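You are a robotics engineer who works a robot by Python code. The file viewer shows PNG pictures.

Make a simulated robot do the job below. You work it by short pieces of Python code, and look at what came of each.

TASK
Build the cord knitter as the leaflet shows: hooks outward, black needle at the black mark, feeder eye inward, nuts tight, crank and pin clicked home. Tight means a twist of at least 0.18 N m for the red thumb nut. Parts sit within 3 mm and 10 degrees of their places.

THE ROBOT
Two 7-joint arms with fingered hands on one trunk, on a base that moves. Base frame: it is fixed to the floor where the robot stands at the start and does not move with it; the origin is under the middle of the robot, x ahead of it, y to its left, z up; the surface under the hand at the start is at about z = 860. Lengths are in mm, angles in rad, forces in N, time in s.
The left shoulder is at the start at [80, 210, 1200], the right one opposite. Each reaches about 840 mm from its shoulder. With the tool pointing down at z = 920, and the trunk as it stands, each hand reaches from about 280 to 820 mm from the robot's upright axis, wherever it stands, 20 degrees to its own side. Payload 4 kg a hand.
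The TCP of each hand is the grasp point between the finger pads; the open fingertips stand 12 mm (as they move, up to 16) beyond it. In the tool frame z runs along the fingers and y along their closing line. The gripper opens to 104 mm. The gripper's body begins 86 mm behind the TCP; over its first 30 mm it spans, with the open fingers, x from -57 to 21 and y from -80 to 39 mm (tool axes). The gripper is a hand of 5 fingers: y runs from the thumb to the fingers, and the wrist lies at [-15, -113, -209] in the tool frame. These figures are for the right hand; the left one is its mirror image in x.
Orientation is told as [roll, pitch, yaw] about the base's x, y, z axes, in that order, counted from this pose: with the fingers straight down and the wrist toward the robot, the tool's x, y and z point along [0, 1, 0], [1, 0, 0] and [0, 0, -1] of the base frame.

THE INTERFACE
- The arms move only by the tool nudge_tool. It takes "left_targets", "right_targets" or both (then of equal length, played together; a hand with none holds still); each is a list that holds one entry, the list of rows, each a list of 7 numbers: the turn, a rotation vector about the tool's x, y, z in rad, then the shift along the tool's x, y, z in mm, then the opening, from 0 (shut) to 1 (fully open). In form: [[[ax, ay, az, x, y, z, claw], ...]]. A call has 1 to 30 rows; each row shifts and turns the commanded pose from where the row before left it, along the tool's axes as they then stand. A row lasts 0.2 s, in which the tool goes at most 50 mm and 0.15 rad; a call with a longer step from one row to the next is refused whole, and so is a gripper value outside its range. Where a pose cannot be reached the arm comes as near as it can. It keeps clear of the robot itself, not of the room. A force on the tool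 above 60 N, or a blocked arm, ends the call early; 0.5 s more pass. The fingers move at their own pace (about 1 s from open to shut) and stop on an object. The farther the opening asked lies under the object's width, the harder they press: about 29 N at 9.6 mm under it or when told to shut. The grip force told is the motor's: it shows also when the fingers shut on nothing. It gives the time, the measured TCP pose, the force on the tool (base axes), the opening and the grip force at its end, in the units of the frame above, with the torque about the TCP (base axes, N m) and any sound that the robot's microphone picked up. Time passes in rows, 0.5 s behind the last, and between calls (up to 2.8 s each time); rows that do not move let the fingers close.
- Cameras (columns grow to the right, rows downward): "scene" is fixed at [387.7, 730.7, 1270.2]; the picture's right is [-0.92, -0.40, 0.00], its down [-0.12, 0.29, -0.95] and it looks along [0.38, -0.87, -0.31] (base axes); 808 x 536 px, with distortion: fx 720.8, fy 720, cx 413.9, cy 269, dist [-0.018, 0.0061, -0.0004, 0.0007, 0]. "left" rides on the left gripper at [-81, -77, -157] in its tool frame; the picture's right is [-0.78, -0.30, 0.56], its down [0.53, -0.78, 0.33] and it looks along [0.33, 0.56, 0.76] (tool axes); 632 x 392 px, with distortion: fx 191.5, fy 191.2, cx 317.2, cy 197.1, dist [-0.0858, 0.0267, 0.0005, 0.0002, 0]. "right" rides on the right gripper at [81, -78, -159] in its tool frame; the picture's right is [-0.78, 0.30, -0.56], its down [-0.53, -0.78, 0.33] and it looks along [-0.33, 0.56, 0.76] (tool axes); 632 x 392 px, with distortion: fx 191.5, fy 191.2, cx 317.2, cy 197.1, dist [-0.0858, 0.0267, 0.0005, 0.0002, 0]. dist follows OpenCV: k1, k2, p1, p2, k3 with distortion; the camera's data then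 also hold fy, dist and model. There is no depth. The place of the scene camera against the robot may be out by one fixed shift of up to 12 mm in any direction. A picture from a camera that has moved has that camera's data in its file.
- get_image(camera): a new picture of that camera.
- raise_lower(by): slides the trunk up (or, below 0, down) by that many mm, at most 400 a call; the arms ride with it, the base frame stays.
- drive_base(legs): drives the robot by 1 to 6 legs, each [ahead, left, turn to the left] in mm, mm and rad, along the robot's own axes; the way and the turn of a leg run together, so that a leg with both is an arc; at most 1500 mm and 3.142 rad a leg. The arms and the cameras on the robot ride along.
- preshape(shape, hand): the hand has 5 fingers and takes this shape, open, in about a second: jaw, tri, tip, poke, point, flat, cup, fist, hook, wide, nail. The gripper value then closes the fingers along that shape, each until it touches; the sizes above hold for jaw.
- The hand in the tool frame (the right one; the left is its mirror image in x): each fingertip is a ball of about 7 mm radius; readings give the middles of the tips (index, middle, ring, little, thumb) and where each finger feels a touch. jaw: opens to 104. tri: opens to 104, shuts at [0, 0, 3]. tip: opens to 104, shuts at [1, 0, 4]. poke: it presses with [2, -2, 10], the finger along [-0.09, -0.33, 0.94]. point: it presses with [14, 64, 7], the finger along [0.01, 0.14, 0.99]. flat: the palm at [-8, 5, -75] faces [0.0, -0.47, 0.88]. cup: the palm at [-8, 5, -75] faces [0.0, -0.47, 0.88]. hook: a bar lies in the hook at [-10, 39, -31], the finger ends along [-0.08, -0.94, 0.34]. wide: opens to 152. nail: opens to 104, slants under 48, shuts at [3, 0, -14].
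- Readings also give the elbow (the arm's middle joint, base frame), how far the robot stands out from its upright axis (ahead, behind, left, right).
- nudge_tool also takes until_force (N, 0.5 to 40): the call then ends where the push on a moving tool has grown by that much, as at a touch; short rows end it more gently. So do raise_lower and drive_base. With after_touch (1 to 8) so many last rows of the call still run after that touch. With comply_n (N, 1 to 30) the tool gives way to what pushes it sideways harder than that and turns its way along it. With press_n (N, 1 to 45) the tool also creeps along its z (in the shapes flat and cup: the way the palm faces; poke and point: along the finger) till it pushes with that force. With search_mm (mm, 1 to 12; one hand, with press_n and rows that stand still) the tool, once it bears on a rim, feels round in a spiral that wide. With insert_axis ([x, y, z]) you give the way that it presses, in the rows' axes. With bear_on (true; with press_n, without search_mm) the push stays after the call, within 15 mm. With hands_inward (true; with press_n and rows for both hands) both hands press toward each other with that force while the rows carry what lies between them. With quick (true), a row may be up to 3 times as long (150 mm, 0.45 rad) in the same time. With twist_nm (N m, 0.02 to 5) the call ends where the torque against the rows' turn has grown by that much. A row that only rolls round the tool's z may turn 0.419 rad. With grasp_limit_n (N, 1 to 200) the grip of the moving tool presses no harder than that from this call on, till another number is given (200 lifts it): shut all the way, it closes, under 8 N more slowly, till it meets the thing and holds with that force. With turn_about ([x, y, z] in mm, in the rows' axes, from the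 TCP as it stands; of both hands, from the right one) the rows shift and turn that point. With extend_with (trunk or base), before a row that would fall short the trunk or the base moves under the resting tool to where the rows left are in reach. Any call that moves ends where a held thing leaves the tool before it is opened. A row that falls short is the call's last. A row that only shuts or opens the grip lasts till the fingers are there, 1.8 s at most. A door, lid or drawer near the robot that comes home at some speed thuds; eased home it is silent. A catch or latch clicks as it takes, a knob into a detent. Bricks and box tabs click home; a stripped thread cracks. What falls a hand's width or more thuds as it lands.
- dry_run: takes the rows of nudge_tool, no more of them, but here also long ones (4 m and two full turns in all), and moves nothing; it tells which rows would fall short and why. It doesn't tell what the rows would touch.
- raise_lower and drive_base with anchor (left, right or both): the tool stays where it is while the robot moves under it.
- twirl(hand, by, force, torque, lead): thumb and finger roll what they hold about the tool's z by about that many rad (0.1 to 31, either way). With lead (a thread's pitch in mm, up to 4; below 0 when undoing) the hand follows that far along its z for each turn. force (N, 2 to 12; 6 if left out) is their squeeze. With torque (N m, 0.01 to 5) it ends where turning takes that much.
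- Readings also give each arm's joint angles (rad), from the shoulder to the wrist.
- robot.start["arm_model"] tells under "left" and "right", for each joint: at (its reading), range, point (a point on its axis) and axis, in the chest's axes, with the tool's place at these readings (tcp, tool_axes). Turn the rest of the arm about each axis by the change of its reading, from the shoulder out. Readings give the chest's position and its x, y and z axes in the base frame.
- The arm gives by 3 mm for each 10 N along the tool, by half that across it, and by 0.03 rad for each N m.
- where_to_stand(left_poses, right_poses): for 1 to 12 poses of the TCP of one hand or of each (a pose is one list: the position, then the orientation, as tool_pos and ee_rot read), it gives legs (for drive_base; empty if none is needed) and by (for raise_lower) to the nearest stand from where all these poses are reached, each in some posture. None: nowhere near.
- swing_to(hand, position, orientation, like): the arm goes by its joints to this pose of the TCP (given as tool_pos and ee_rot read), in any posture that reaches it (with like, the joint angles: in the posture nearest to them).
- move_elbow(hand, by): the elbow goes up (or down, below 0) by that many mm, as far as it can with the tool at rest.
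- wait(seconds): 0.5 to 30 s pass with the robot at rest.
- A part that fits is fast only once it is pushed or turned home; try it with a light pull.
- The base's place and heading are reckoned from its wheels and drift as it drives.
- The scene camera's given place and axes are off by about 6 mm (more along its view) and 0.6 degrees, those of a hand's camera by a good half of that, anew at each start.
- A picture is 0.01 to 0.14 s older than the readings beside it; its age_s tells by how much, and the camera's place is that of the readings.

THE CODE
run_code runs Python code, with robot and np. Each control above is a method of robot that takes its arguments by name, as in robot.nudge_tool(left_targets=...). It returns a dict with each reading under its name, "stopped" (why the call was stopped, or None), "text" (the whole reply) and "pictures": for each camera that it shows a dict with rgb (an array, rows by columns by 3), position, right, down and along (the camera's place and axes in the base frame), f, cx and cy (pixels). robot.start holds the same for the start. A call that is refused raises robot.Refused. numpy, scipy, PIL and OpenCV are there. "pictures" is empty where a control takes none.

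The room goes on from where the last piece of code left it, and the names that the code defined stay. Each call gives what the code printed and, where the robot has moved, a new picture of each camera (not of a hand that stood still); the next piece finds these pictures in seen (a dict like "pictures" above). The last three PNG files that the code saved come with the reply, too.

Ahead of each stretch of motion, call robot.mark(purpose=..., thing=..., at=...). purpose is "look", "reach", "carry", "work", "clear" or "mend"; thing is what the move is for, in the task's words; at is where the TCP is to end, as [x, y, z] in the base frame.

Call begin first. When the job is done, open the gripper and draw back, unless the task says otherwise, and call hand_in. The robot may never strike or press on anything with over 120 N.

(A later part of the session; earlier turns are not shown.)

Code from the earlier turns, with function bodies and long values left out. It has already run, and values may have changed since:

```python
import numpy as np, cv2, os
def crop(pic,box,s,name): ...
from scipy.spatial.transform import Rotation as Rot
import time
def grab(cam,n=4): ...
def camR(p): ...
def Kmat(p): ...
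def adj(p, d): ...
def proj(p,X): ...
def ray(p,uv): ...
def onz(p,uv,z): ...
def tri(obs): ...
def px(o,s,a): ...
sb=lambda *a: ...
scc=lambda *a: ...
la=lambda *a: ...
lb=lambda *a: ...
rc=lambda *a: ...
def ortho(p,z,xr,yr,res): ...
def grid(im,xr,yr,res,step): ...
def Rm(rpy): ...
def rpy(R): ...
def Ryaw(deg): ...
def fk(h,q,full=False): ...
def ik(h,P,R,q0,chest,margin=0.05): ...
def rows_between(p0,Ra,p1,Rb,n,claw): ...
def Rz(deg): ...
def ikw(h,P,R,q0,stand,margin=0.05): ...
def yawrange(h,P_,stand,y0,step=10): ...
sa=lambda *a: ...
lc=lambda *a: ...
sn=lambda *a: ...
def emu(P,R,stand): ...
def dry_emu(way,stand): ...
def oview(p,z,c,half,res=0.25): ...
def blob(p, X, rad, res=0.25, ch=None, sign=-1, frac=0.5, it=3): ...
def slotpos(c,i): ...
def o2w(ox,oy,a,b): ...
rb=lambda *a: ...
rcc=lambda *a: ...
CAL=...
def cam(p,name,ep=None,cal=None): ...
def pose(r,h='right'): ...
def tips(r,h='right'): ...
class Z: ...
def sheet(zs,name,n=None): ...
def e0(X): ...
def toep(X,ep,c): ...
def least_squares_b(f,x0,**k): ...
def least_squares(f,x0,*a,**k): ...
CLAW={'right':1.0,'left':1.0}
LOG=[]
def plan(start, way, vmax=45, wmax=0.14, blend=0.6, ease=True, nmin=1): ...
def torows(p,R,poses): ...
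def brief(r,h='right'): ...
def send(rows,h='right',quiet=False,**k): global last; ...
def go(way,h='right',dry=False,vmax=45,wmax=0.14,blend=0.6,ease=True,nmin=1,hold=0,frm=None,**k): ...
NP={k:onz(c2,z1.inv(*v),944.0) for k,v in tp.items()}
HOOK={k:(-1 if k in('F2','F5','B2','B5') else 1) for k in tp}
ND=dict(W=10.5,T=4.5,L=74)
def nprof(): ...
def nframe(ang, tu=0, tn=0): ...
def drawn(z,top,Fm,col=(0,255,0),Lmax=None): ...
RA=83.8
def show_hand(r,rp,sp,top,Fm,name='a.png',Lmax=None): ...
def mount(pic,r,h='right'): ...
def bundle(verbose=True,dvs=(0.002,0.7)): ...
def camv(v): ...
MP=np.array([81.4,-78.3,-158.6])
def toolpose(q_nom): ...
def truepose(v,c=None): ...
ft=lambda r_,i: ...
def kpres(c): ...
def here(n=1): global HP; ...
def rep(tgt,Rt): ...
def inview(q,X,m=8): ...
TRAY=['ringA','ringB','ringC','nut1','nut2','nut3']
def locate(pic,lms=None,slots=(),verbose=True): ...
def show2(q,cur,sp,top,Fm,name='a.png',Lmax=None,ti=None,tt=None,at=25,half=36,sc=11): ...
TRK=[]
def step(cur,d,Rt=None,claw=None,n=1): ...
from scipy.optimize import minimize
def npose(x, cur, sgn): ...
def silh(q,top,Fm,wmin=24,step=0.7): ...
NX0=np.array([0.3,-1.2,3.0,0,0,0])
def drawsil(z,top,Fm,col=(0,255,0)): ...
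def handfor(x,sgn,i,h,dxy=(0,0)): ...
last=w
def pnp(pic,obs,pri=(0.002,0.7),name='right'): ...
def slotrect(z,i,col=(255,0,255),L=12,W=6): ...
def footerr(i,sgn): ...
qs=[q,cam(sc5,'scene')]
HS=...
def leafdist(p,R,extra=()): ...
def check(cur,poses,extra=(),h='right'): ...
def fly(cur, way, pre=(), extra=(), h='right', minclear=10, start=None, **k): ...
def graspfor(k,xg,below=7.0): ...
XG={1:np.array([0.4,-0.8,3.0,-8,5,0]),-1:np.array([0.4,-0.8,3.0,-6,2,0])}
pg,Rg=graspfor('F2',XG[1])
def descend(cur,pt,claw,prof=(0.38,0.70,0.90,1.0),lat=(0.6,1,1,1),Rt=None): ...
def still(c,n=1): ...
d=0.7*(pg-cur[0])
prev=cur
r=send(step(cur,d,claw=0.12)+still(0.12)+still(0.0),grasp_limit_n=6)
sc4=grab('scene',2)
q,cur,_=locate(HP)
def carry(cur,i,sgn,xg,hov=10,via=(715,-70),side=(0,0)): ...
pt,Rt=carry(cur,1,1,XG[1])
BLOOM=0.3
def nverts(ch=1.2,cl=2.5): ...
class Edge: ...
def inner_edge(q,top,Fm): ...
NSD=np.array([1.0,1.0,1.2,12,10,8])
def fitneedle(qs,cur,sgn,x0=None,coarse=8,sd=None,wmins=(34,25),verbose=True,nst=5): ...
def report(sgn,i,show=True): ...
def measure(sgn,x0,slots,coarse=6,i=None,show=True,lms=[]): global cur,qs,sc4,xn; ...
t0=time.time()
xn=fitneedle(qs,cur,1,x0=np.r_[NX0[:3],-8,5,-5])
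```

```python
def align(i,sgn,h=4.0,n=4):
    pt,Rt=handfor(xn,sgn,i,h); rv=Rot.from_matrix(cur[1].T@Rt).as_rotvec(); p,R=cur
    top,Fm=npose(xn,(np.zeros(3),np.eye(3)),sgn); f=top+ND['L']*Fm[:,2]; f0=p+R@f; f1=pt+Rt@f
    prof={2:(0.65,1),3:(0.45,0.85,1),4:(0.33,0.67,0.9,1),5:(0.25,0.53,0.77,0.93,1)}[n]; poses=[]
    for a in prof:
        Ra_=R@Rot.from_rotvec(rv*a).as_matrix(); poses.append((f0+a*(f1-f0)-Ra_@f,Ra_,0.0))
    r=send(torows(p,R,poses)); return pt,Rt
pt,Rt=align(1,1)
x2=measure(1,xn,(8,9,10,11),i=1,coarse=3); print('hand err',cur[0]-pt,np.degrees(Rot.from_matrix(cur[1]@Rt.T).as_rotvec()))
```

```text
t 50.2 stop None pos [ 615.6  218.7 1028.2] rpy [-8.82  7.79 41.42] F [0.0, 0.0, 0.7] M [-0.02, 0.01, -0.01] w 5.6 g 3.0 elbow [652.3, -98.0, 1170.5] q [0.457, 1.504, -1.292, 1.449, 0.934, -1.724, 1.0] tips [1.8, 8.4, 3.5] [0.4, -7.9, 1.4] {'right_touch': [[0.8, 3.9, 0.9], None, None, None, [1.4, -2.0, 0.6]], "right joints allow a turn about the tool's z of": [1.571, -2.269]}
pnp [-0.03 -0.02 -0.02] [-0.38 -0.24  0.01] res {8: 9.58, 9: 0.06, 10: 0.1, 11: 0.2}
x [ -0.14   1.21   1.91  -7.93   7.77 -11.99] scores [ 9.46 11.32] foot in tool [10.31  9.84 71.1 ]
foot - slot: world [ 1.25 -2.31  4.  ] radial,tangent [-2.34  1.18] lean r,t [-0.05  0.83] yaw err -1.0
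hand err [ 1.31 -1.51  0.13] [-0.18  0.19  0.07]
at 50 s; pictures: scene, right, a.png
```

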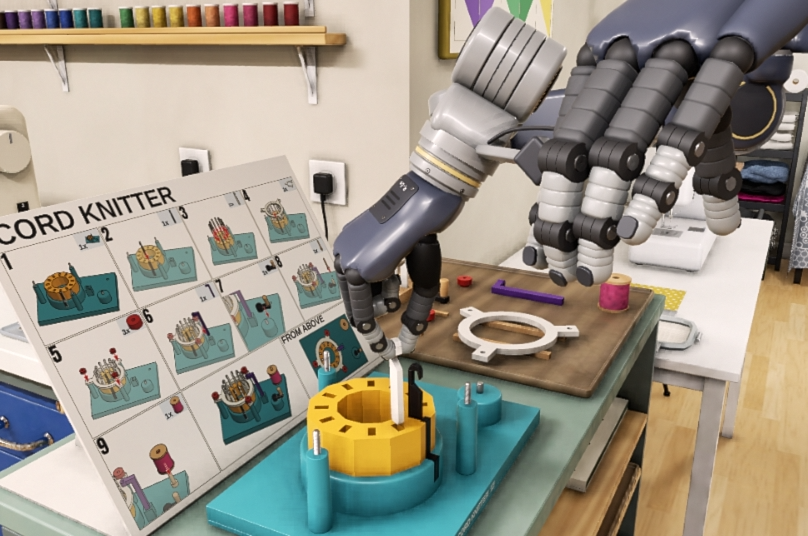

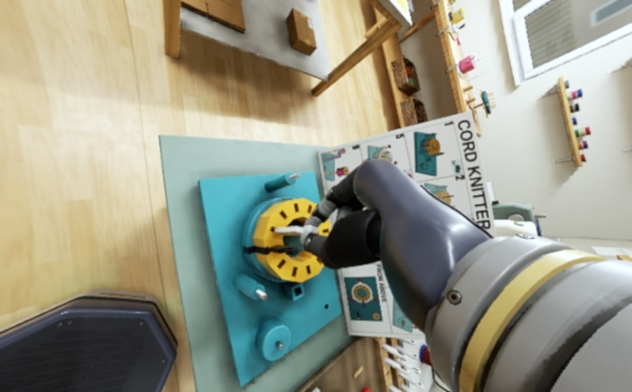

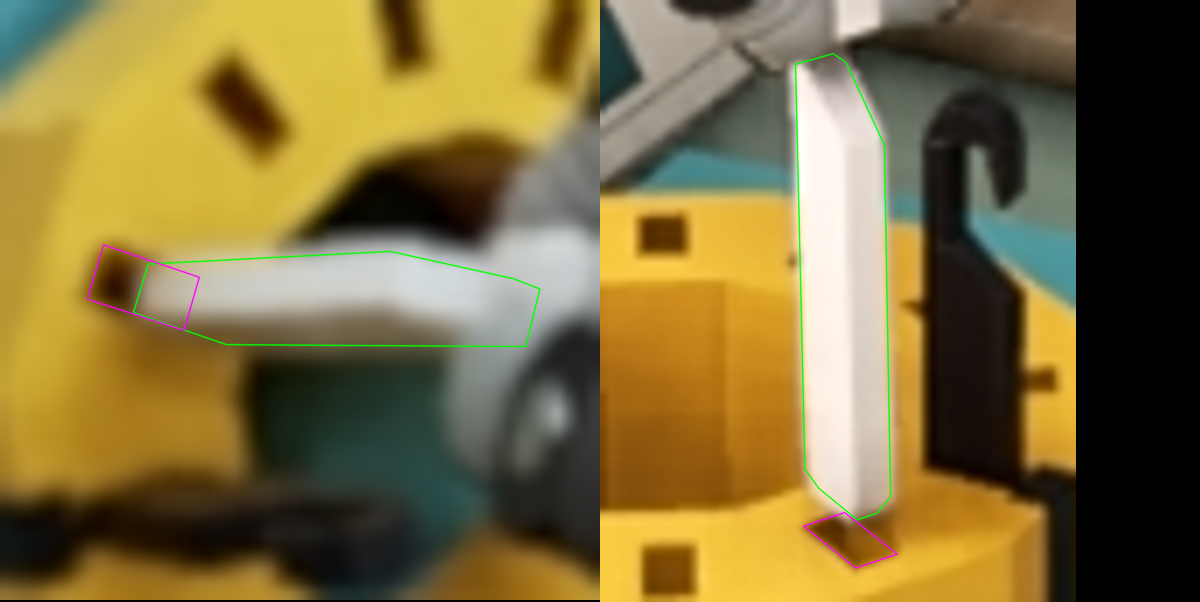

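```python
def enter(i,sgn,slots,depth=7):
    global cur,qs,sc4,xn
    e=footerr(i,sgn); p,R=cur; h=e[2]; prev=cur
    zs=[0.2*(h-1.5),0.6*(h-1.5),h-1.5,h+0.5,h+3,h+depth]; ls=[0.55,0.9,1,1,1,1]
    r=send(torows(p,R,[(p+[-e[0]*l,-e[1]*l,-z],R,0.0) for z,l in zip(zs,ls)]),until_force=2.5); print(r.get('right_touch'))
    here(3); sc4=grab('scene',3); q,cur,_=locate(HP,lms=[],slots=slots); qs=[q,cam(sc4,'scene')]
    print('moved',cur[0]-prev[0],'foot if rigid',footerr(i,sgn))
    eye=cur[0]+cur[1]@xn[:3]; s=slotpos(CAL['cyl'],i); d=s-eye; Fs=nframe(CAL['cyl'][3]-30*i)
    Fm=nframe(CAL['cyl'][3]-30*i,*np.degrees(np.arctan(Fs[:,:2].T@d/-d[2]))); top=eye-6.5*Fm[:,2]
    sheet([slotrect(drawn(Z(k,top+45*Fm[:,2],(w,hh),sc,1.0),top,Fm,Lmax=np.linalg.norm(d)+6.5),i) for k,w,hh,sc in zip(qs,(25,34),(25,43),(12,7))],'a.png')
    return r
r=enter(1,1,(9,10,11))
```

```text
t 51.8 stop None pos [ 615.8  219.9 1018.1] rpy [-8.82  7.79 41.42] F [-0.3, 0.4, 0.2] M [0.06, -0.03, -0.01] w 0.4 g 2.9 elbow [649.0, -98.9, 1169.1] q [0.459, 1.487, -1.321, 1.452, 0.923, -1.698, 1.016] tips [1.3, 7.6, 4.2] [0.3, -7.9, 2.9] {'right_touch': [[0.5, 5.6, 4.0], None, None, None, [1.4, -2.1, 1.2]], "right joints allow a turn about the tool's z of": [1.571, -2.269]}
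[[0.5, 5.6, 4.0], None, None, None, [1.4, -2.1, 1.2]]
pnp [-0.03  0.05 -0.04] [ 0.14 -0.44  0.3 ] res {9: 0.05, 10: 0.06, 11: 0.1}
moved [ -1.79   1.31 -10.77] foot if rigid [-0.43 -0.92 -6.77]
at 52 s; pictures: scene, right, a.png
```

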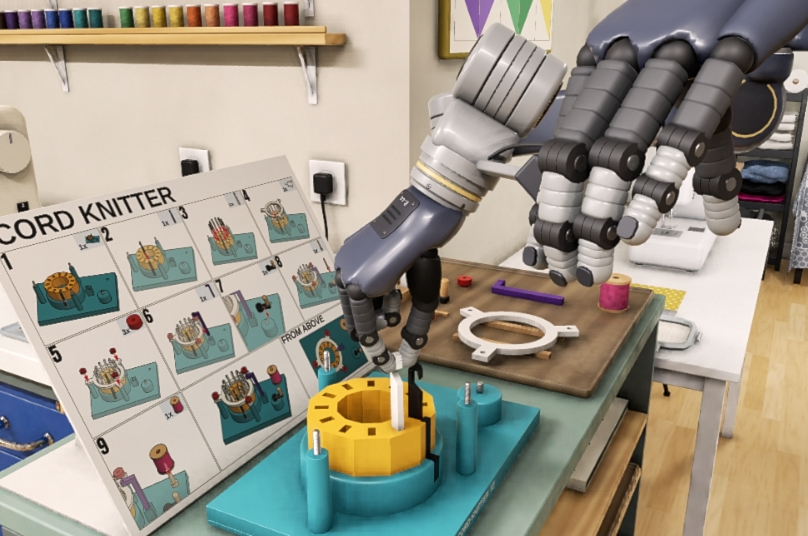

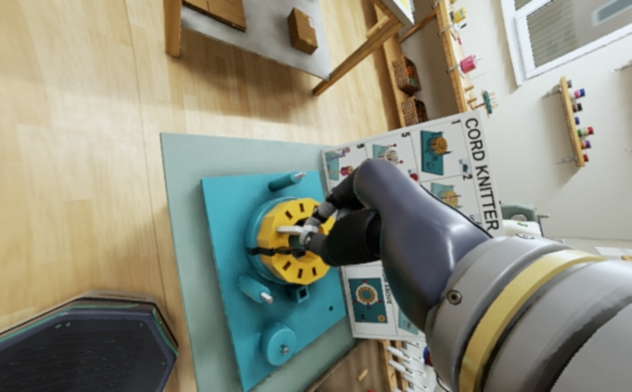

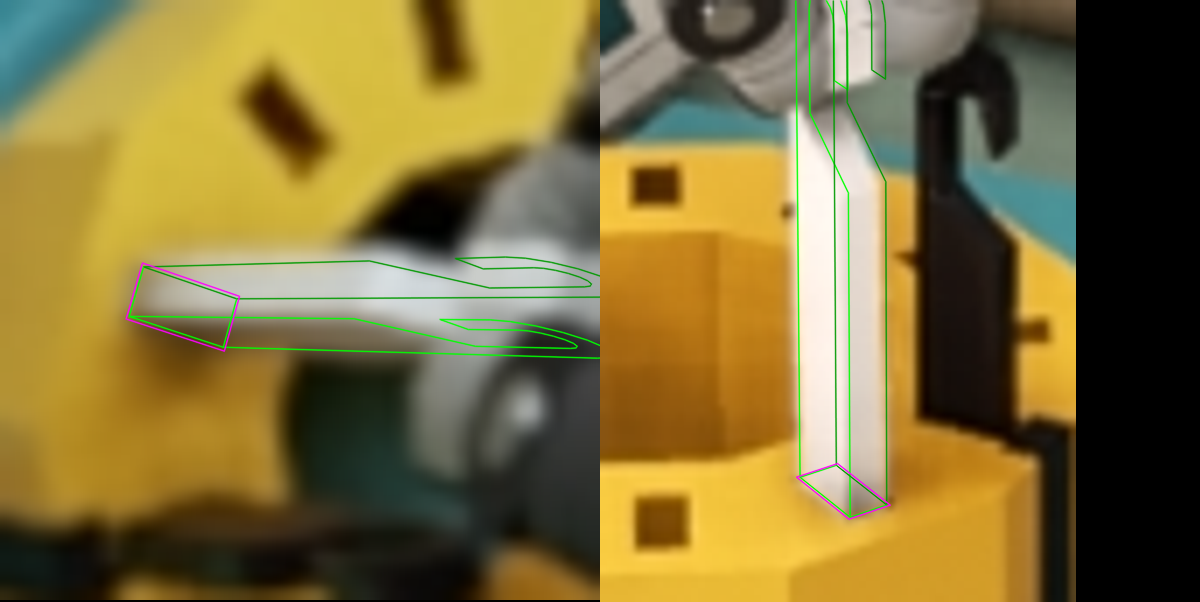

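```python
def seat(i,depth=22):
    global cur
    eye=cur[0]+cur[1]@xn[:3]; e=slotpos(CAL['cyl'],i)-eye; dz=-e[2]-(70.5-depth); p,R=cur
    poses=[(p+[b*e[0],b*e[1],-a*dz],R,0.0) for a,b in zip((0.25,0.55,0.82,1),(0.5,1,1,1))]
    r=send(torows(p,R,poses),until_force=3); print(r.get('right_touch'))
    here(1); cur=toolpose(HP); print('eye over slot',cur[0]+cur[1]@xn[:3]-slotpos(CAL['cyl'],i)); return r
def leave(k,op=0.10):
    # open, rise, and fly to the hover over the next needle
    global cur,pg,Rg
    p,R=cur; pg,Rg=graspfor(k,XG[-HOOK[k]])
    robot.mark(purpose='clear',thing='white needle',at=(p+[0,0,30]).tolist())
    r=send(still(op)+torows(p,R,[(p+[0,0,5],R,op),(p+[0,0,18],R,op)]),quiet=True)
    here(1); cur=toolpose(HP); reach(k)
def reach(k):
    global cur,pg,Rg
    p,R=cur; pg,Rg=graspfor(k,XG[-HOOK[k]])
    robot.mark(purpose='reach',thing='white needle',at=pg.tolist())
    Rmid=R@Rot.from_rotvec(0.7*Rot.from_matrix(R.T@Rg).as_rotvec()).as_matrix()
    r=fly(cur,[(np.array([p[0],p[1],max(p[2],1042)]),R,0.12),(np.array([725,-120,1035]),Rmid,0.16),(pg+[0,-3,48],Rg,0.16),(pg+[0,0,23],Rg,0.16)],blend=0.5)
    here(2); q,cur,_=locate(HP); print('hover err',cur[0]-pg,np.degrees(Rot.from_matrix(cur[1]@Rg.T).as_rotvec()))
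def showcyl(done,name='b.png'):
    s=grab('scene',2); z=Z(cam(s,'scene'),CAL['cyl'][:3]+[0,0,22],(72,58),7)
    for i in done: z.dot(slotpos(CAL['cyl'],i)+[0,0,51],(255,0,0))
    sheet([z],name)
XG[-1]=np.array([0.4,-0.3,3.0,-8,3,0]); XG[1]=np.array([0.4,-0.3,3.0,-8,6,0])
r=seat(1)
if not r['stopped']:
    leave('F0'); DONE=[0,1]; showcyl(DONE)
```

```text
t 53.0 stop None pos [ 615.6  221.8 1002.7] rpy [-8.82  7.91 41.65] F [0.3, -1.0, 1.1] M [-0.04, -0.01, 0.0] w 1.1 g 2.8 elbow [652.4, -98.2, 1160.4] q [0.457, 1.457, -1.34, 1.449, 0.899, -1.676, 1.021] tips [0.6, 7.0, 4.1] [0.3, -7.2, 2.3] {'right_touch': [[0.2, 3.9, -0.2], None, None, None, [1.9, -1.8, 0.4]], "right joints allow a turn about the tool's z of": [1.571, -2.269]}
[[0.2, 3.9, -0.2], None, None, None, [1.9, -1.8, 0.4]]
eye over slot [ 1.98  0.16 48.06]
13 rows; leaflet clearance 15; every row is in reach
t 57.7 stop None pos [ 839.9 -161.2  960.1] rpy [-2.81  7.85 83.54] F [-0.2, -0.3, 0.7] M [-0.02, -0.01, 0.03] w 16.5 g 0.0 elbow [590.8, -396.8, 1087.5] q [1.564, 1.213, -1.11, 1.274, 1.464, -1.538, -0.946] tips [1.0, 14.5, 3.7] [0.2, -16.5, 3.5] {"right joints allow a turn about the tool's z of": [3.84, -1.92]}
pnp [-0.01  0.05  0.01] [0.44 0.51 0.22] res {'ringA': 0.05, 'ringC': 0.12, 'nut1': 0.26}
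hover err [ 0.48 -2.19 18.98] [ 0.14  0.07 -0.01]
at 58 s; pictures: scene, right, b.png
```

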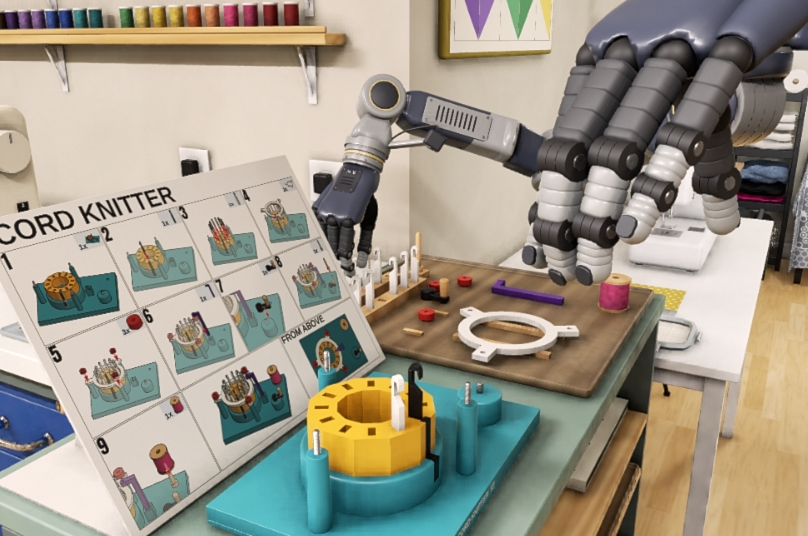

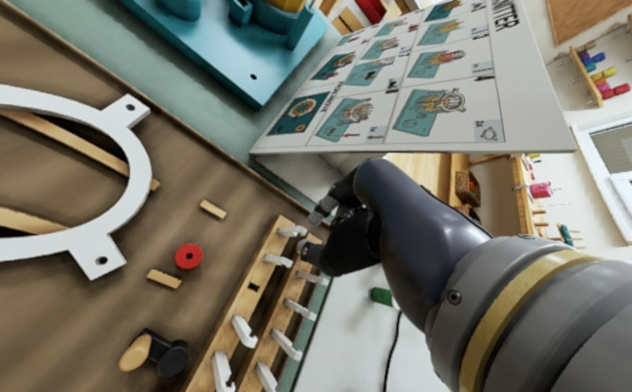

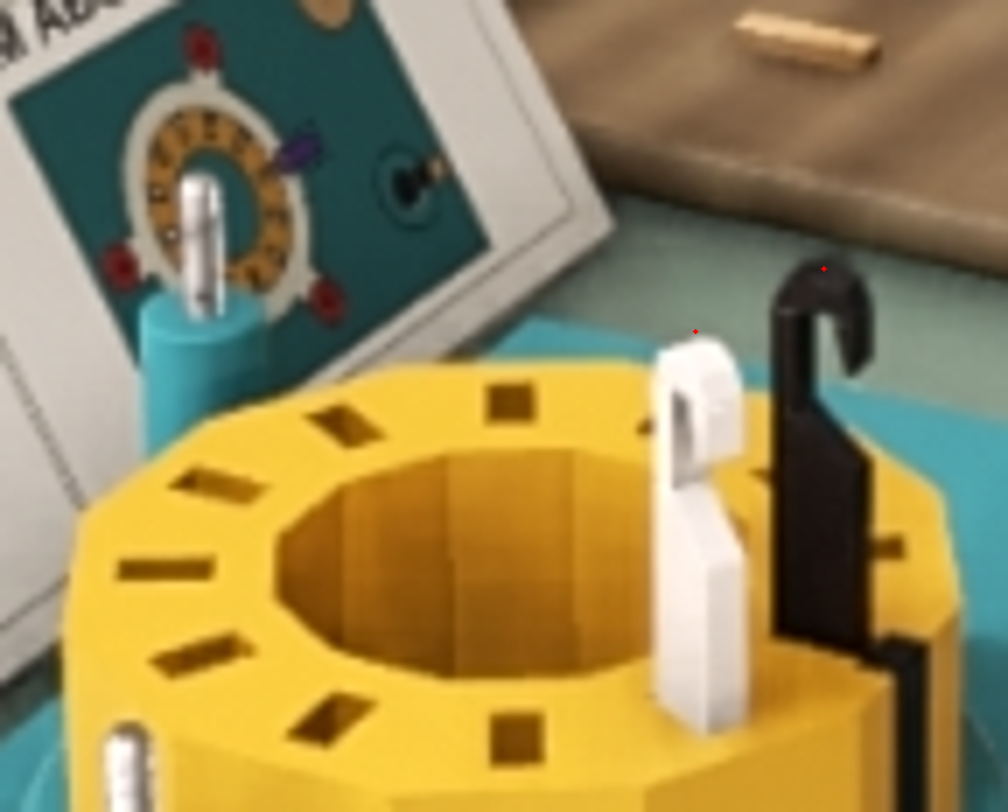

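```python
def pinch(k,force=9):
    global cur,sc4
    r=send(torows(*cur,descend(cur,pg+[0,0,0.8],0.15)),quiet=True)
    here(2); q,cur,_=locate(HP); e=cur[0]-pg; print('err',e)
    if np.abs(e).max()>4: raise RuntimeError('far off')
    rows=step(cur,-0.8*e,claw=0.12)+still(0.12) if np.abs(e).max()>0.9 else []
    r=send(rows+still(0.0),grasp_limit_n=force); print(r.get('right_touch'))
    here(2); q,cur,_=locate(HP); print('err',cur[0]-pg)
    t=r.get('right_touch')
    if not t or t[0] is None or t[4] is None: raise RuntimeError('no touch')
    return q
q=pinch('F0'); sc4=grab('scene',2)
zz=show2(q,cur,sc4,NP['F0'],nframe(RA-90),Lmax=60.5,half=30)
for i,nm in[(11,'s11')]:
    pt,Rt=handfor(XG[-1],-1,i,10); print(pt,np.degrees(rpy(Rt)))
```

```text
pnp [ 0.02 -0.1  -0.03] [-0.75  0.32  0.75] res {'ringA': 0.05, 'ringC': 0.13, 'nut1': 0.41}
err [2.19 1.24 3.7 ]
t 60.8 stop None pos [ 838.1 -158.7  940.7] rpy [-2.81  7.85 83.54] F [-0.2, 0.6, -0.2] M [0.01, -0.01, 0.02] w 0.1 g 9.1 elbow [585.4, -391.0, 1075.6] q [1.566, 1.175, -1.124, 1.278, 1.436, -1.511, -0.958] tips [1.6, 7.1, 3.6] [0.4, -8.1, 4.0] {'left_mean force': [0.2, -0.21, -0.02], 'right_mean force': [-0.08, -0.06, 0.43], 'right_touch': [[-0.2, 3.1, 2.2], None, None, None, [0.1, -3.4, 1.7]], "right joints allow a turn about the tool's z of": [2.269, -1.92]}
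[[-0.2, 3.1, 2.2], None, None, None, [0.1, -3.4, 1.7]]
pnp [-0.17 -0.05 -0.03] [-0.23 -0.34  0.01] res {'ringA': 0.07, 'ringC': 0.12, 'nut1': 0.26}
err [-0.42  0.47  1.26]
[ 611.06  175.12 1035.61] [ -3.02   8.   -64.98]
at 61 s; pictures: scene, right, a.png
```

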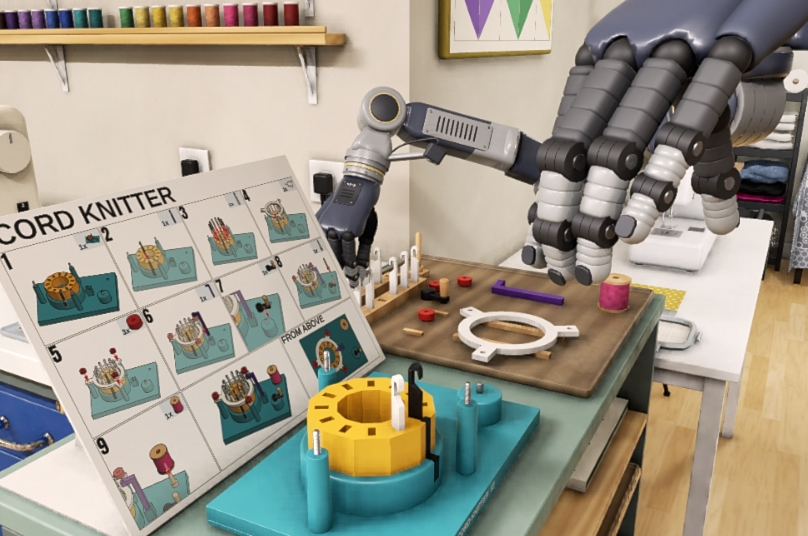

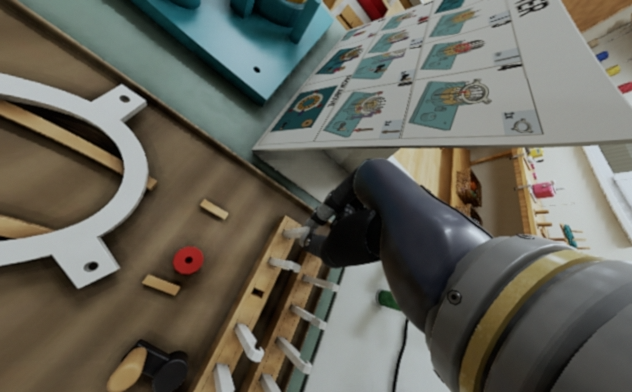

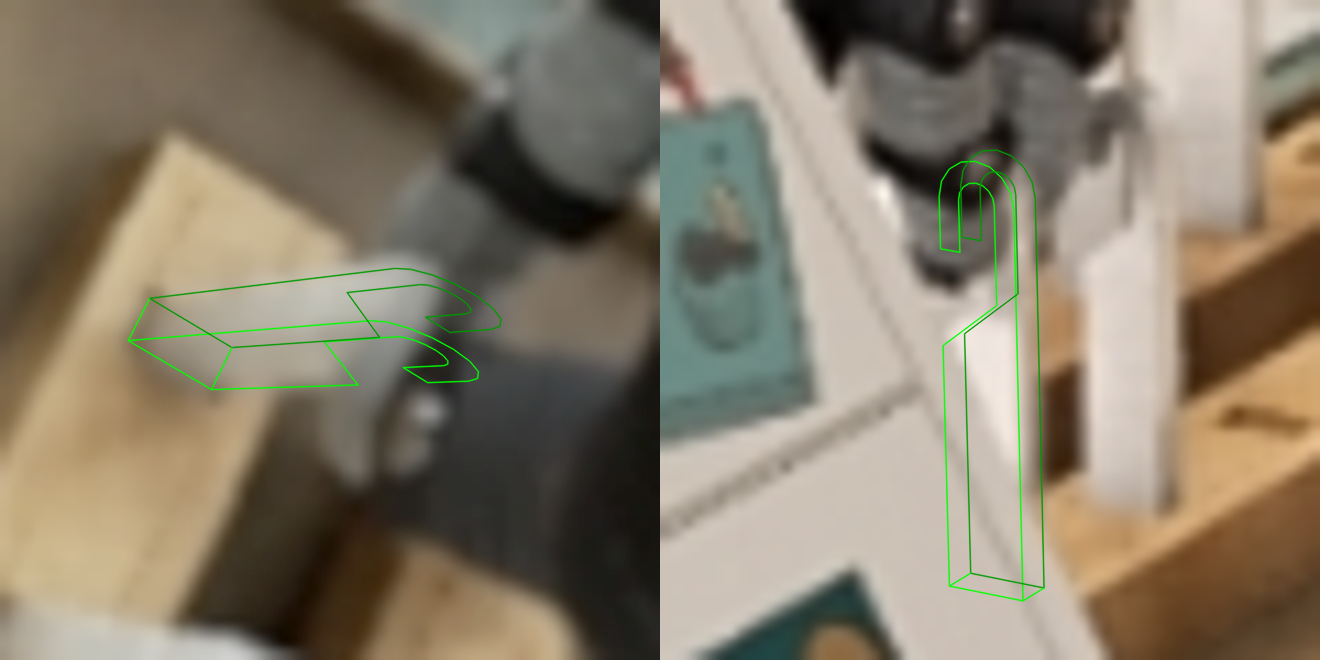

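```python
class Est:
    se=1.15; ell=6.0
    def __init__(s,p,R): s.c=p.copy(); s.e=np.zeros(3); s.P=np.array([[s.se**2,-s.se**2*0.9],[-s.se**2*0.9,s.se**2]]); s.R=R.copy(); s.n=1; s.log=[]; s.dr=(p.copy(),R.copy())
    def move(s,rows):
        L=0; c0=s.c.copy(); p,Q=s.dr
        for r_ in rows:
            r_=np.array(r_); dR=Rot.from_rotvec(r_[:3]).as_matrix(); s.c=s.c+s.R@r_[3:6]; s.R=s.R@dR; p=p+Q@r_[3:6]; Q=Q@dR; L+=np.linalg.norm(r_[3:6])+200*np.linalg.norm(r_[:3])
        s.dr=(p,Q); rho=np.exp(-L/s.ell); s.e=s.e*rho; A=np.diag([1,rho]); s.P=A@s.P@A.T+np.diag([(0.002*np.linalg.norm(s.c-c0))**2+0.01,s.se**2*(1-rho**2)]); s.L=L
    def upd(s,p,sg,R=None):
        H=np.array([1,1.]); K=s.P@H/(H@s.P@H+sg**2); v=p-s.c-s.e; s.c=s.c+K[0]*v; s.e=s.e+K[1]*v; s.P=s.P-np.outer(K,H@s.P)
        if R is not None and s.L>3:
            s.n+=1; s.R=Rot.from_rotvec(Rot.from_matrix(R@s.R.T).as_rotvec()*max(1/s.n,0.2)).as_matrix()@s.R
    def base(s,L): return s.c+np.exp(-L/s.ell)*s.e,s.R
ES={'right':Est(*cur)}
def send(rows,h='right',quiet=False,**k):
    global last
    r=robot.nudge_tool(**{h+'_targets':[rows]},**k); last=r; CLAW[h]=rows[-1][6]; LOG.append((rows,k,r))
    if h in ES:
        p,R=pose(r,h)
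        if r['stopped'] or 'press_n' in k or 'comply_n' in k: ES[h]=Est(p,R); ES[h].L=0
        else: ES[h].move(rows); ES[h].upd(p,0.8,R)
    if not quiet: brief(r,h)
    return r
def fix(lms=None,slots=(),n=2,verbose=False):
    global cur
    here(n); q,cur,ob=locate(HP,lms=lms,slots=slots,verbose=verbose); E=ES['right']; E.upd(cur[0],0.35 if len(ob)>=3 else 0.6)
    TRK.append((E.dr,cur,last['right_joint angles'],E.L)); return q
def run(poses,L=None,pre=[],post=[],h='right',**k):
    b=ES[h].base(np.linalg.norm(poses[-1][0]-ES[h].c-ES[h].e)+200*max(Rot.from_matrix(poses[-1][1].T@cur[1]).magnitude()-0.004,0) if L is None else L)
    return send(pre+torows(b[0],b[1],poses)+post,h,**k)
def fly(cur,way,pre=(),extra=(),h='right',minclear=10,prerows=[],**k):
    b=ES[h].base(100); st=pre[-1] if len(pre) else (b[0],b[1],CLAW[h])
    pk={a:k.pop(a) for a in('vmax','wmax','blend','ease','nmin') if a in k}; pk.setdefault('vmax',46)
    poses=list(pre)+plan(st,way,**pk); m=check(cur,poses,extra)
    rows=prerows+torows(b[0],b[1],poses); t=robot.dry_run(**{h+'_targets':[rows[:30]]})['text'].split('\n')[0]
    print(len(rows),'rows; leaflet clearance %.0f;'%m,t)
    if m<minclear or 'every row' not in t or len(rows)>30: raise RuntimeError('path not sent')
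    return send(rows,h,**k)
def Rc(): return ES['right'].R
def carry(i,sgn,xg,hov=10,via=(700,-90),side=(0,0),fr=0.45):
    p,R=cur[0],Rc(); pt,Rt=handfor(xg,sgn,i,hov)
    robot.mark(purpose='carry',thing='white needle',at=(pt-[0,0,hov+22]).tolist())
    b=ES['right'].base(8)[0]; o=ES['right'].base(100)[0]-b
    pre=[(p+o+[0,0,dz],R,0.0) for dz in(7,20)]
    Rmid=R@Rot.from_rotvec(fr*Rot.from_matrix(R.T@Rt).as_rotvec()).as_matrix()
    zc=pt[2]-hov+66
    way=[(p+[side[0],side[1],90],R,0),(np.array([via[0],via[1],zc-10]),Rmid,0),(np.array([pt[0],pt[1],zc]),Rt,0),(pt,Rt,0)]
    r=fly(cur,way,pre=pre,extra=[(8,10,40,8),(8,10,70,8)],blend=0.5,wmax=0.148); print(r.get('right_touch')); return pt,Rt
def vis_slots(p,R,filled,skip=()):
    # empty slots that the hand camera sees clear of the hand and of standing needles
    cp=p+R@MP; out=[]
    occ=[(p+R@s[:3],s[3]+3) for s in HS if s[2]>-120 and s[0]<50]+[(p+R@np.array(a[:3]),a[3]) for a in[(0,-18,-20,16),(0,-32,-60,22),(0,-35,-85,26),(3,3,25,11),(6,6,45,11),(9,9,68,11)]]
    for j in filled: occ+=[(slotpos(CAL['cyl'],j)+[0,0,h],8.5) for h in(3,12,21,30,39,47)]
    for j in range(12):
        if j in filled or j in skip: continue
        X=slotpos(CAL['cyl'],j); d=X-cp; L=np.linalg.norm(d); d/=L
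        if all(np.linalg.norm(np.cross(c-cp,d))>r+5.5*((c-cp)@d)/L for c,r in occ): out.append(j)
    return out
def look(i,n=3):
    global sc4,qs
    p,R=ES['right'].base(0); sl=vis_slots(p,R,DONE,(i,)); q=fix(lms=['pinhole'],slots=sl,n=n,verbose=True); sc4=grab('scene',n); qs=[q,cam(sc4,'scene')]
def measure(sgn,x0,i,coarse=6,show=True):
    global xn
    look(i); xn=fitneedle(qs,cur,sgn,x0=np.r_[NX0[:3],x0[3:6]],coarse=coarse); report(sgn,i,show); return xn
def locate(pic,lms=None,slots=(),verbose=True):
    q=cam(pic,'right'); obs=[]; nm=[]
    for n in (TRAY if lms is None else lms):
        X=CAL['L'][n]
        if inview(q,X): obs.append((X,blob(q,X,7.5,ch=0 if n.startswith('nut') else (1 if n=='pinhole' else None),it=5),0.15)); nm.append(n)
    for i in slots:
        X=slotpos(CAL['cyl'],i)
        if inview(q,X): obs.append((X,blob(q,X,8.5,it=5),0.15)); nm.append(i)
    k=[j for j,o in enumerate(obs) if np.all(np.isfinite(o[1])) and np.linalg.norm(o[1]-proj(q,o[0])[0])<3]; obs=[obs[j] for j in k]; nm=[nm[j] for j in k]
    d,res=pnp(pic,obs)
    if verbose: print('pnp',np.degrees(d[:3]),camR(pic).T@d[3:],'res',{n:float(np.hypot(*e).round(2)) for n,e in zip(nm,res)})
    return adj(q,d),toolpose(adj(pic,d)),dict(zip(nm,obs))
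pt,Rt=carry(11,-1,XG[-1],side=(-12,-14),via=(690,-110),fr=0.25)
x2=measure(-1,XG[-1],11,coarse=9); print('hand err',cur[0]-pt,np.degrees(Rot.from_matrix(cur[1]@Rt.T).as_rotvec()))
```

```text
24 rows; leaflet clearance 14; right hand would fall short: row 16, 17, 18, 19, 20, 21, 22 (row 16: the arm would meet the robot's body; short by 21.0 mm and 0.14 rad; another posture of the arm reaches the last pose; with extend_with the robot looks for a place from which the rows are in reach)
Traceback (most recent call last):
  File "code45", line 78, in <module>
    pt,Rt=carry(11,-1,XG[-1],side=(-12,-14),via=(690,-110),fr=0.25)
          ~~~~~^^^^^^^^^^^^^^^^^^^^^^^^^^^^^^^^^^^^^^^^^^^^^^^^^^^^
  File "code45", line 49, in carry
    r=fly(cur,way,pre=pre,extra=[(8,10,40,8),(8,10,70,8)],blend=0.5,wmax=0.148); print(r.get('right_touch')); return pt,Rt
  File "code45", line 38, in fly
    if m<minclear or 'every row' not in t or len(rows)>30: raise RuntimeError('path not sent')
                                                           ^^^^^^^^^^^^^^^^^^^^^^^^^^^^^^^^^^^
RuntimeError: path not sent
at 61 s; pictures: scene
```

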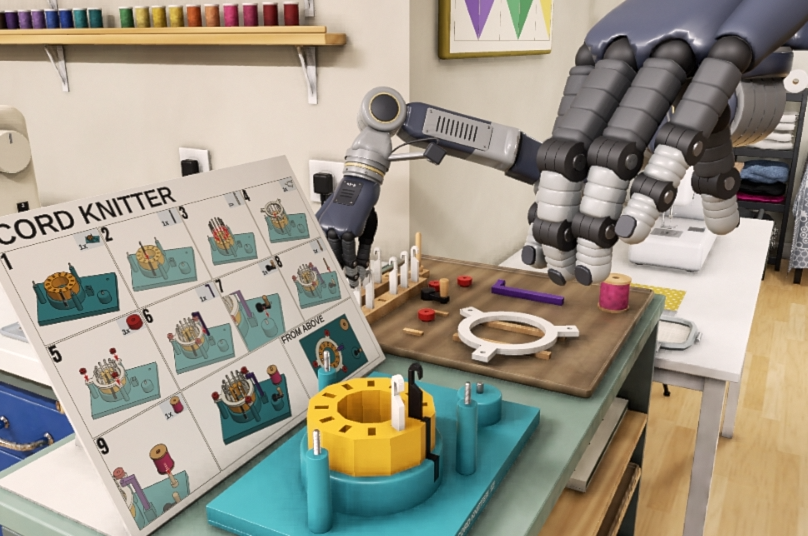

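```python
def dry(poses,b=None):
    b=b or ES['right'].base(100); rows=torows(b[0],b[1],poses)
    d=robot.dry_run(right_targets=[rows[:30]]); return d['text'].split('\n')[0]
def carrypath(i,sgn,xg,hov=10,via=(700,-90),side=(0,0),fr=0.45,via2=None):
    p,R=cur[0],Rc(); pt,Rt=handfor(xg,sgn,i,hov)
    pre=[(p+[0,0,dz],R,0.0) for dz in(7,20)]
    rv=Rot.from_matrix(R.T@Rt).as_rotvec(); Rf=lambda f:R@Rot.from_rotvec(f*rv).as_matrix()
    zc=pt[2]-hov+66
    way=[(p+[side[0],side[1],90],R,0),(np.array([via[0],via[1],zc-10]),Rf(fr),0)]
    if via2: way+=[(np.array([via2[0],via2[1],zc]),Rf(via2[2]),0)]
    way+=[(np.array([pt[0],pt[1],zc]),Rt,0),(pt,Rt,0)]
    return pre,way,pre+plan(pre[-1],way,blend=0.5,wmax=0.148,vmax=46)
for i in(11,10,9,8):
    for v2 in(None,(690,170,0.6)):
        _,_,ps=carrypath(i,-1,XG[-1],side=(-12,-14),via=(690,-110),fr=0.2,via2=v2)
        t=dry(ps); print(i,v2,len(ps),t[:230])
        if 'every' not in t:
            k=int(t.split('row ')[1].split(',')[0].split(' ')[0]); print('    first bad',ps[k-1][0],np.degrees(rpy(ps[k-1][1])))
```

```text
11 None 24 right hand would fall short: row 16, 17, 18, 19, 20, 21, 22 (row 16: the arm would meet the robot's body; short by 19.0 mm and 0.14 rad; another posture of the arm reaches the last pose; with extend_with the robot looks for a plac
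    first bad [ 644.43   54.58 1087.38] [ -3.     8.05 -14.74]
11 (690, 170, 0.6) 24 right hand would fall short: row 21, 22 (row 21: the arm would meet the robot's body; short by 10.0 mm and 0.14 rad; another posture of the arm reaches the last pose; with extend_with the robot looks for a place from which the row
    first bad [ 623.07  174.34 1091.61] [ -3.02   8.01 -55.94]
10 None 21 right hand would fall short: row 17, 18, 19 (row 17: the arm would meet the robot's body; short by 24.0 mm and 0.14 rad; another posture of the arm reaches the last pose; with extend_with the robot looks for a place from which the
    first bad [ 638.08  108.65 1089.79] [ -3.01   8.02 -17.68]
10 (690, 170, 0.6) 22 every row is in reach
9 None 18 every row is in reach
9 (690, 170, 0.6) 20 every row is in reach
8 None 16 every row is in reach
8 (690, 170, 0.6) 19 every row is in reach
at 61 s; pictures: scene
```

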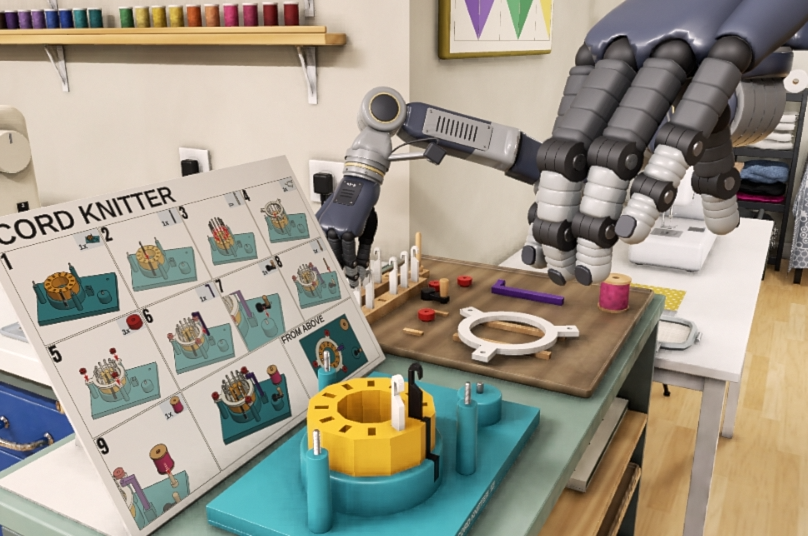

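```python
def carrypath(i,sgn,xg,hov=10,via=(700,-90),side=(0,0),fr=0.3,via2=None,top=66):
    p,R=cur[0],Rc(); pt,Rt=handfor(xg,sgn,i,hov)
    o=ES['right'].base(100)[0]-ES['right'].base(8)[0]
    pre=[(p+o+[0,0,dz],R,0.0) for dz in(7,20)]
    rv=Rot.from_matrix(R.T@Rt).as_rotvec(); Rf=lambda f:R@Rot.from_rotvec(f*rv).as_matrix()
    zc=pt[2]-hov+top
    way=[(p+[side[0],side[1],90],R,0),(np.array([via[0],via[1],max(zc-10,1040)]),Rf(fr),0)]
    if via2: way+=[(np.array([via2[0],via2[1],zc]),Rf(via2[2]),0)]
    way+=[(np.array([pt[0],pt[1],zc]),Rt,0),(pt,Rt,0)]
    return pre,way,pre+plan(pre[-1],way,blend=0.5,wmax=0.148,vmax=46)
def extra_yaw(ps,dy):
    p,R,c=ps[-1]; return ps+[(p-[0,0,6],Rz(dy/2)@R,c),(p-[0,0,10],Rz(dy)@R,c),(p-[0,0,34],Rz(dy)@R,c)]
for i,kw in[(11,dict(via2=(660,120,0.55),top=24)),(11,dict(via2=(650,140,0.55),top=24)),(11,dict(top=24)),(10,dict(via2=(660,120,0.6),top=24)),(3,dict(top=66))]:
    _,_,ps=carrypath(i,-1,XG[-1],side=(-12,-14),via=(690,-110),fr=0.2,**kw)
    for dy in(-14,14): print(i,kw,dy,len(ps),dry(extra_yaw(ps,dy))[:170])
```

```text
11 {'via2': (660, 120, 0.55), 'top': 24} -14 23 every row is in reach
11 {'via2': (660, 120, 0.55), 'top': 24} 14 23 every row is in reach
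11 {'via2': (650, 140, 0.55), 'top': 24} -14 23 every row is in reach
11 {'via2': (650, 140, 0.55), 'top': 24} 14 23 every row is in reach
11 {'top': 24} -14 23 every row is in reach
11 {'top': 24} 14 23 every row is in reach
10 {'via2': (660, 120, 0.6), 'top': 24} -14 20 every row is in reach
10 {'via2': (660, 120, 0.6), 'top': 24} 14 20 every row is in reach
3 {'top': 66} -14 18 every row is in reach
3 {'top': 66} 14 18 every row is in reach
at 61 s; pictures: scene
```

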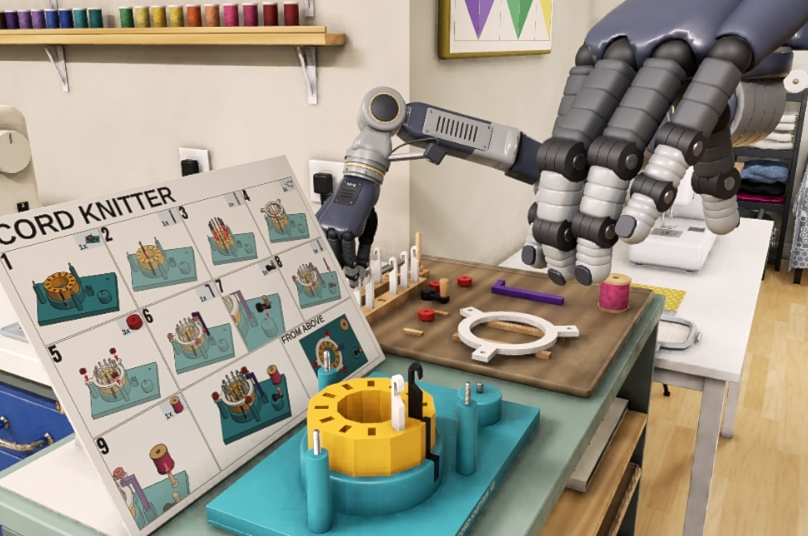

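```python
def carry(i,sgn,xg,hov=10,**kw):
    global pt,Rt
    pre,way,ps=carrypath(i,sgn,xg,hov,**kw); pt,Rt=way[-1][:2]
    robot.mark(purpose='carry',thing='white needle',at=(pt-[0,0,hov+22]).tolist())
    r=fly(cur,way,pre=pre,extra=[(8,10,40,8),(8,10,70,8)],blend=0.5,wmax=0.148); print(r.get('right_touch'))
carry(11,-1,XG[-1],side=(-12,-14),via=(690,-110),fr=0.2,via2=(655,125,0.6),top=26)
x2=measure(-1,XG[-1],11,coarse=9); print('hand err',cur[0]-pt,np.degrees(Rot.from_matrix(cur[1]@Rt.T).as_rotvec()))
```

```text
23 rows; leaflet clearance 14; every row is in reach
t 66.0 stop None pos [ 612.2  178.5 1035.4] rpy [ -2.69   8.08 -64.69] F [0.7, -0.2, -0.1] M [0.01, 0.0, 0.02] w 0.1 g 9.0 elbow [605.9, -48.8, 1304.5] q [0.237, 1.906, -1.929, 1.023, 1.885, -1.939, 2.719] tips [2.0, 4.3, 2.8] [0.8, -3.3, 1.9] {'right_touch': [[2.3, 6.1, -3.3], None, None, None, [2.6, -0.2, -3.5]], "right joints allow a turn about the tool's z of": [0.524, -0.349]}
[[2.3, 6.1, -3.3], None, None, None, [2.6, -0.2, -3.5]]
pnp [ 0.01 -0.03  0.02] [ 1.88  1.58 -0.73] res {'pinhole': 0.14, 2: 0.07, 3: 0.16, 4: 0.22, 5: 0.18, 6: 0.25, 7: 0.06, 8: 0.16, 9: 0.2, 10: 1.42}
x [ 2.04 -1.16  4.19  0.08  4.69  3.13] scores [5.34 7.06] foot in tool [ 7.81 -1.1  74.45]
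foot - slot: world [ 0.38 14.62  9.66] radial,tangent [ -6.57 -13.06] lean r,t [-1.88 -8.03] yaw err -3.4
hand err [1.51 3.09 0.06] [ 0.18 -0.13  0.14]
at 66 s; pictures: scene, right, a.png
```

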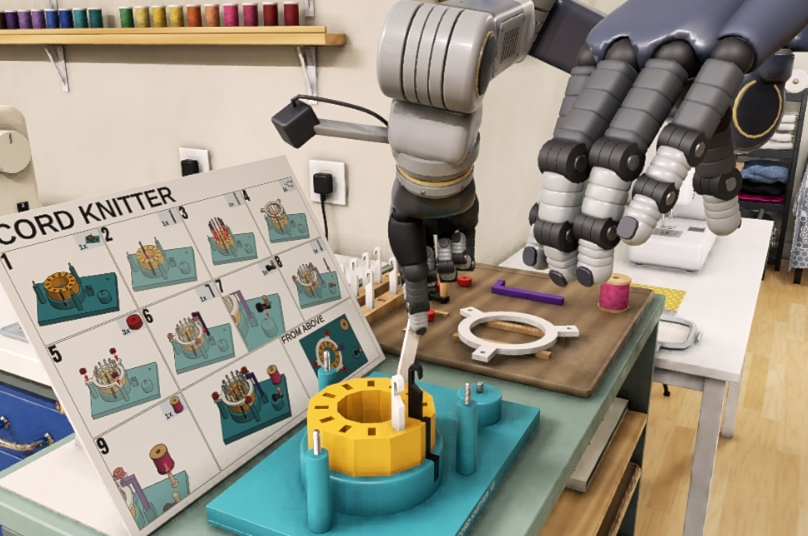

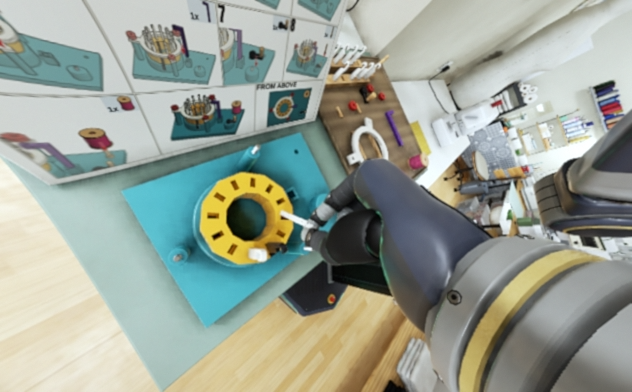

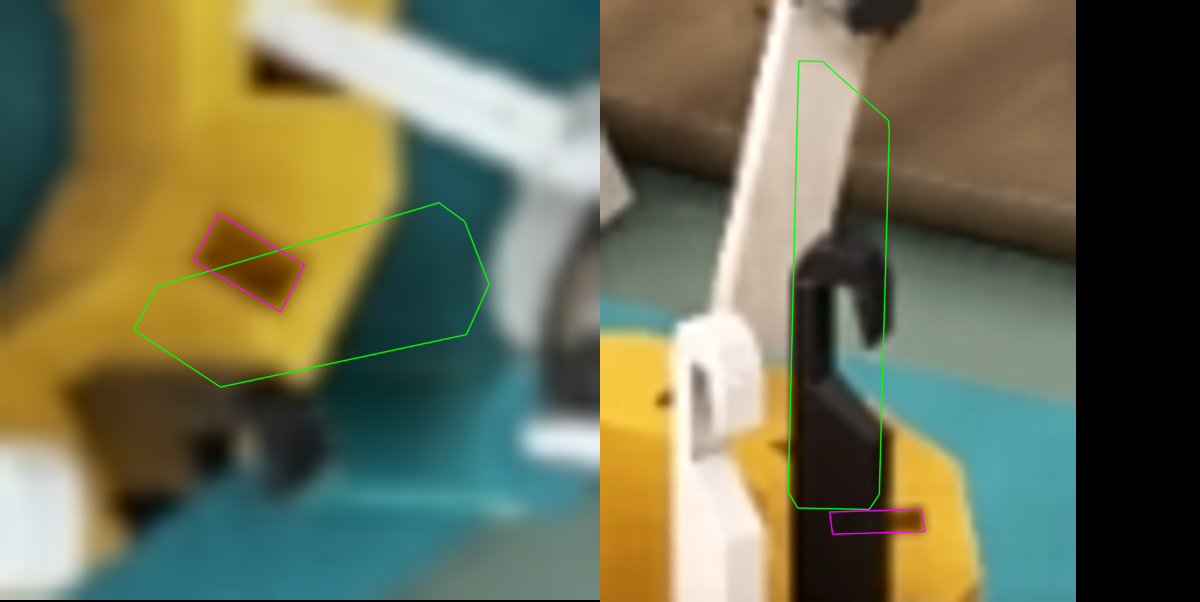

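```python
xn=fitneedle(qs,cur,-1,x0=np.array([1.5,1,0,-28,12,0]),coarse=8,sd=np.array([2,2,3,15,12,12]))
report(-1,11,False); top,Fm=npose(xn,cur,-1)
sheet([slotrect(drawn(Z(k,top+35*Fm[:,2],(w,h),s,1.0),top,Fm),11) for k,w,h,s in zip(qs,(30,34),(30,54),(14,9))],'a.png')
lq=grab('left',3); print(lq['position'])
z=Z(cam(lq,'left'),cur[0]-[0,0,30],(50,40),12); sheet([z],'b.png')
```

```text
x [  1.33   3.58  -2.06 -23.5   10.23  -7.51] scores [12.47 10.95] foot in tool [15.32 30.65 61.51]
foot - slot: world [ 21.88 -11.96  17.62] radial,tangent [-14.69  20.15] lean r,t [-8.81 14.43] yaw err 8.4
[ 439.1  269.  1339. ]
at 66 s; pictures: a.png, b.png
```

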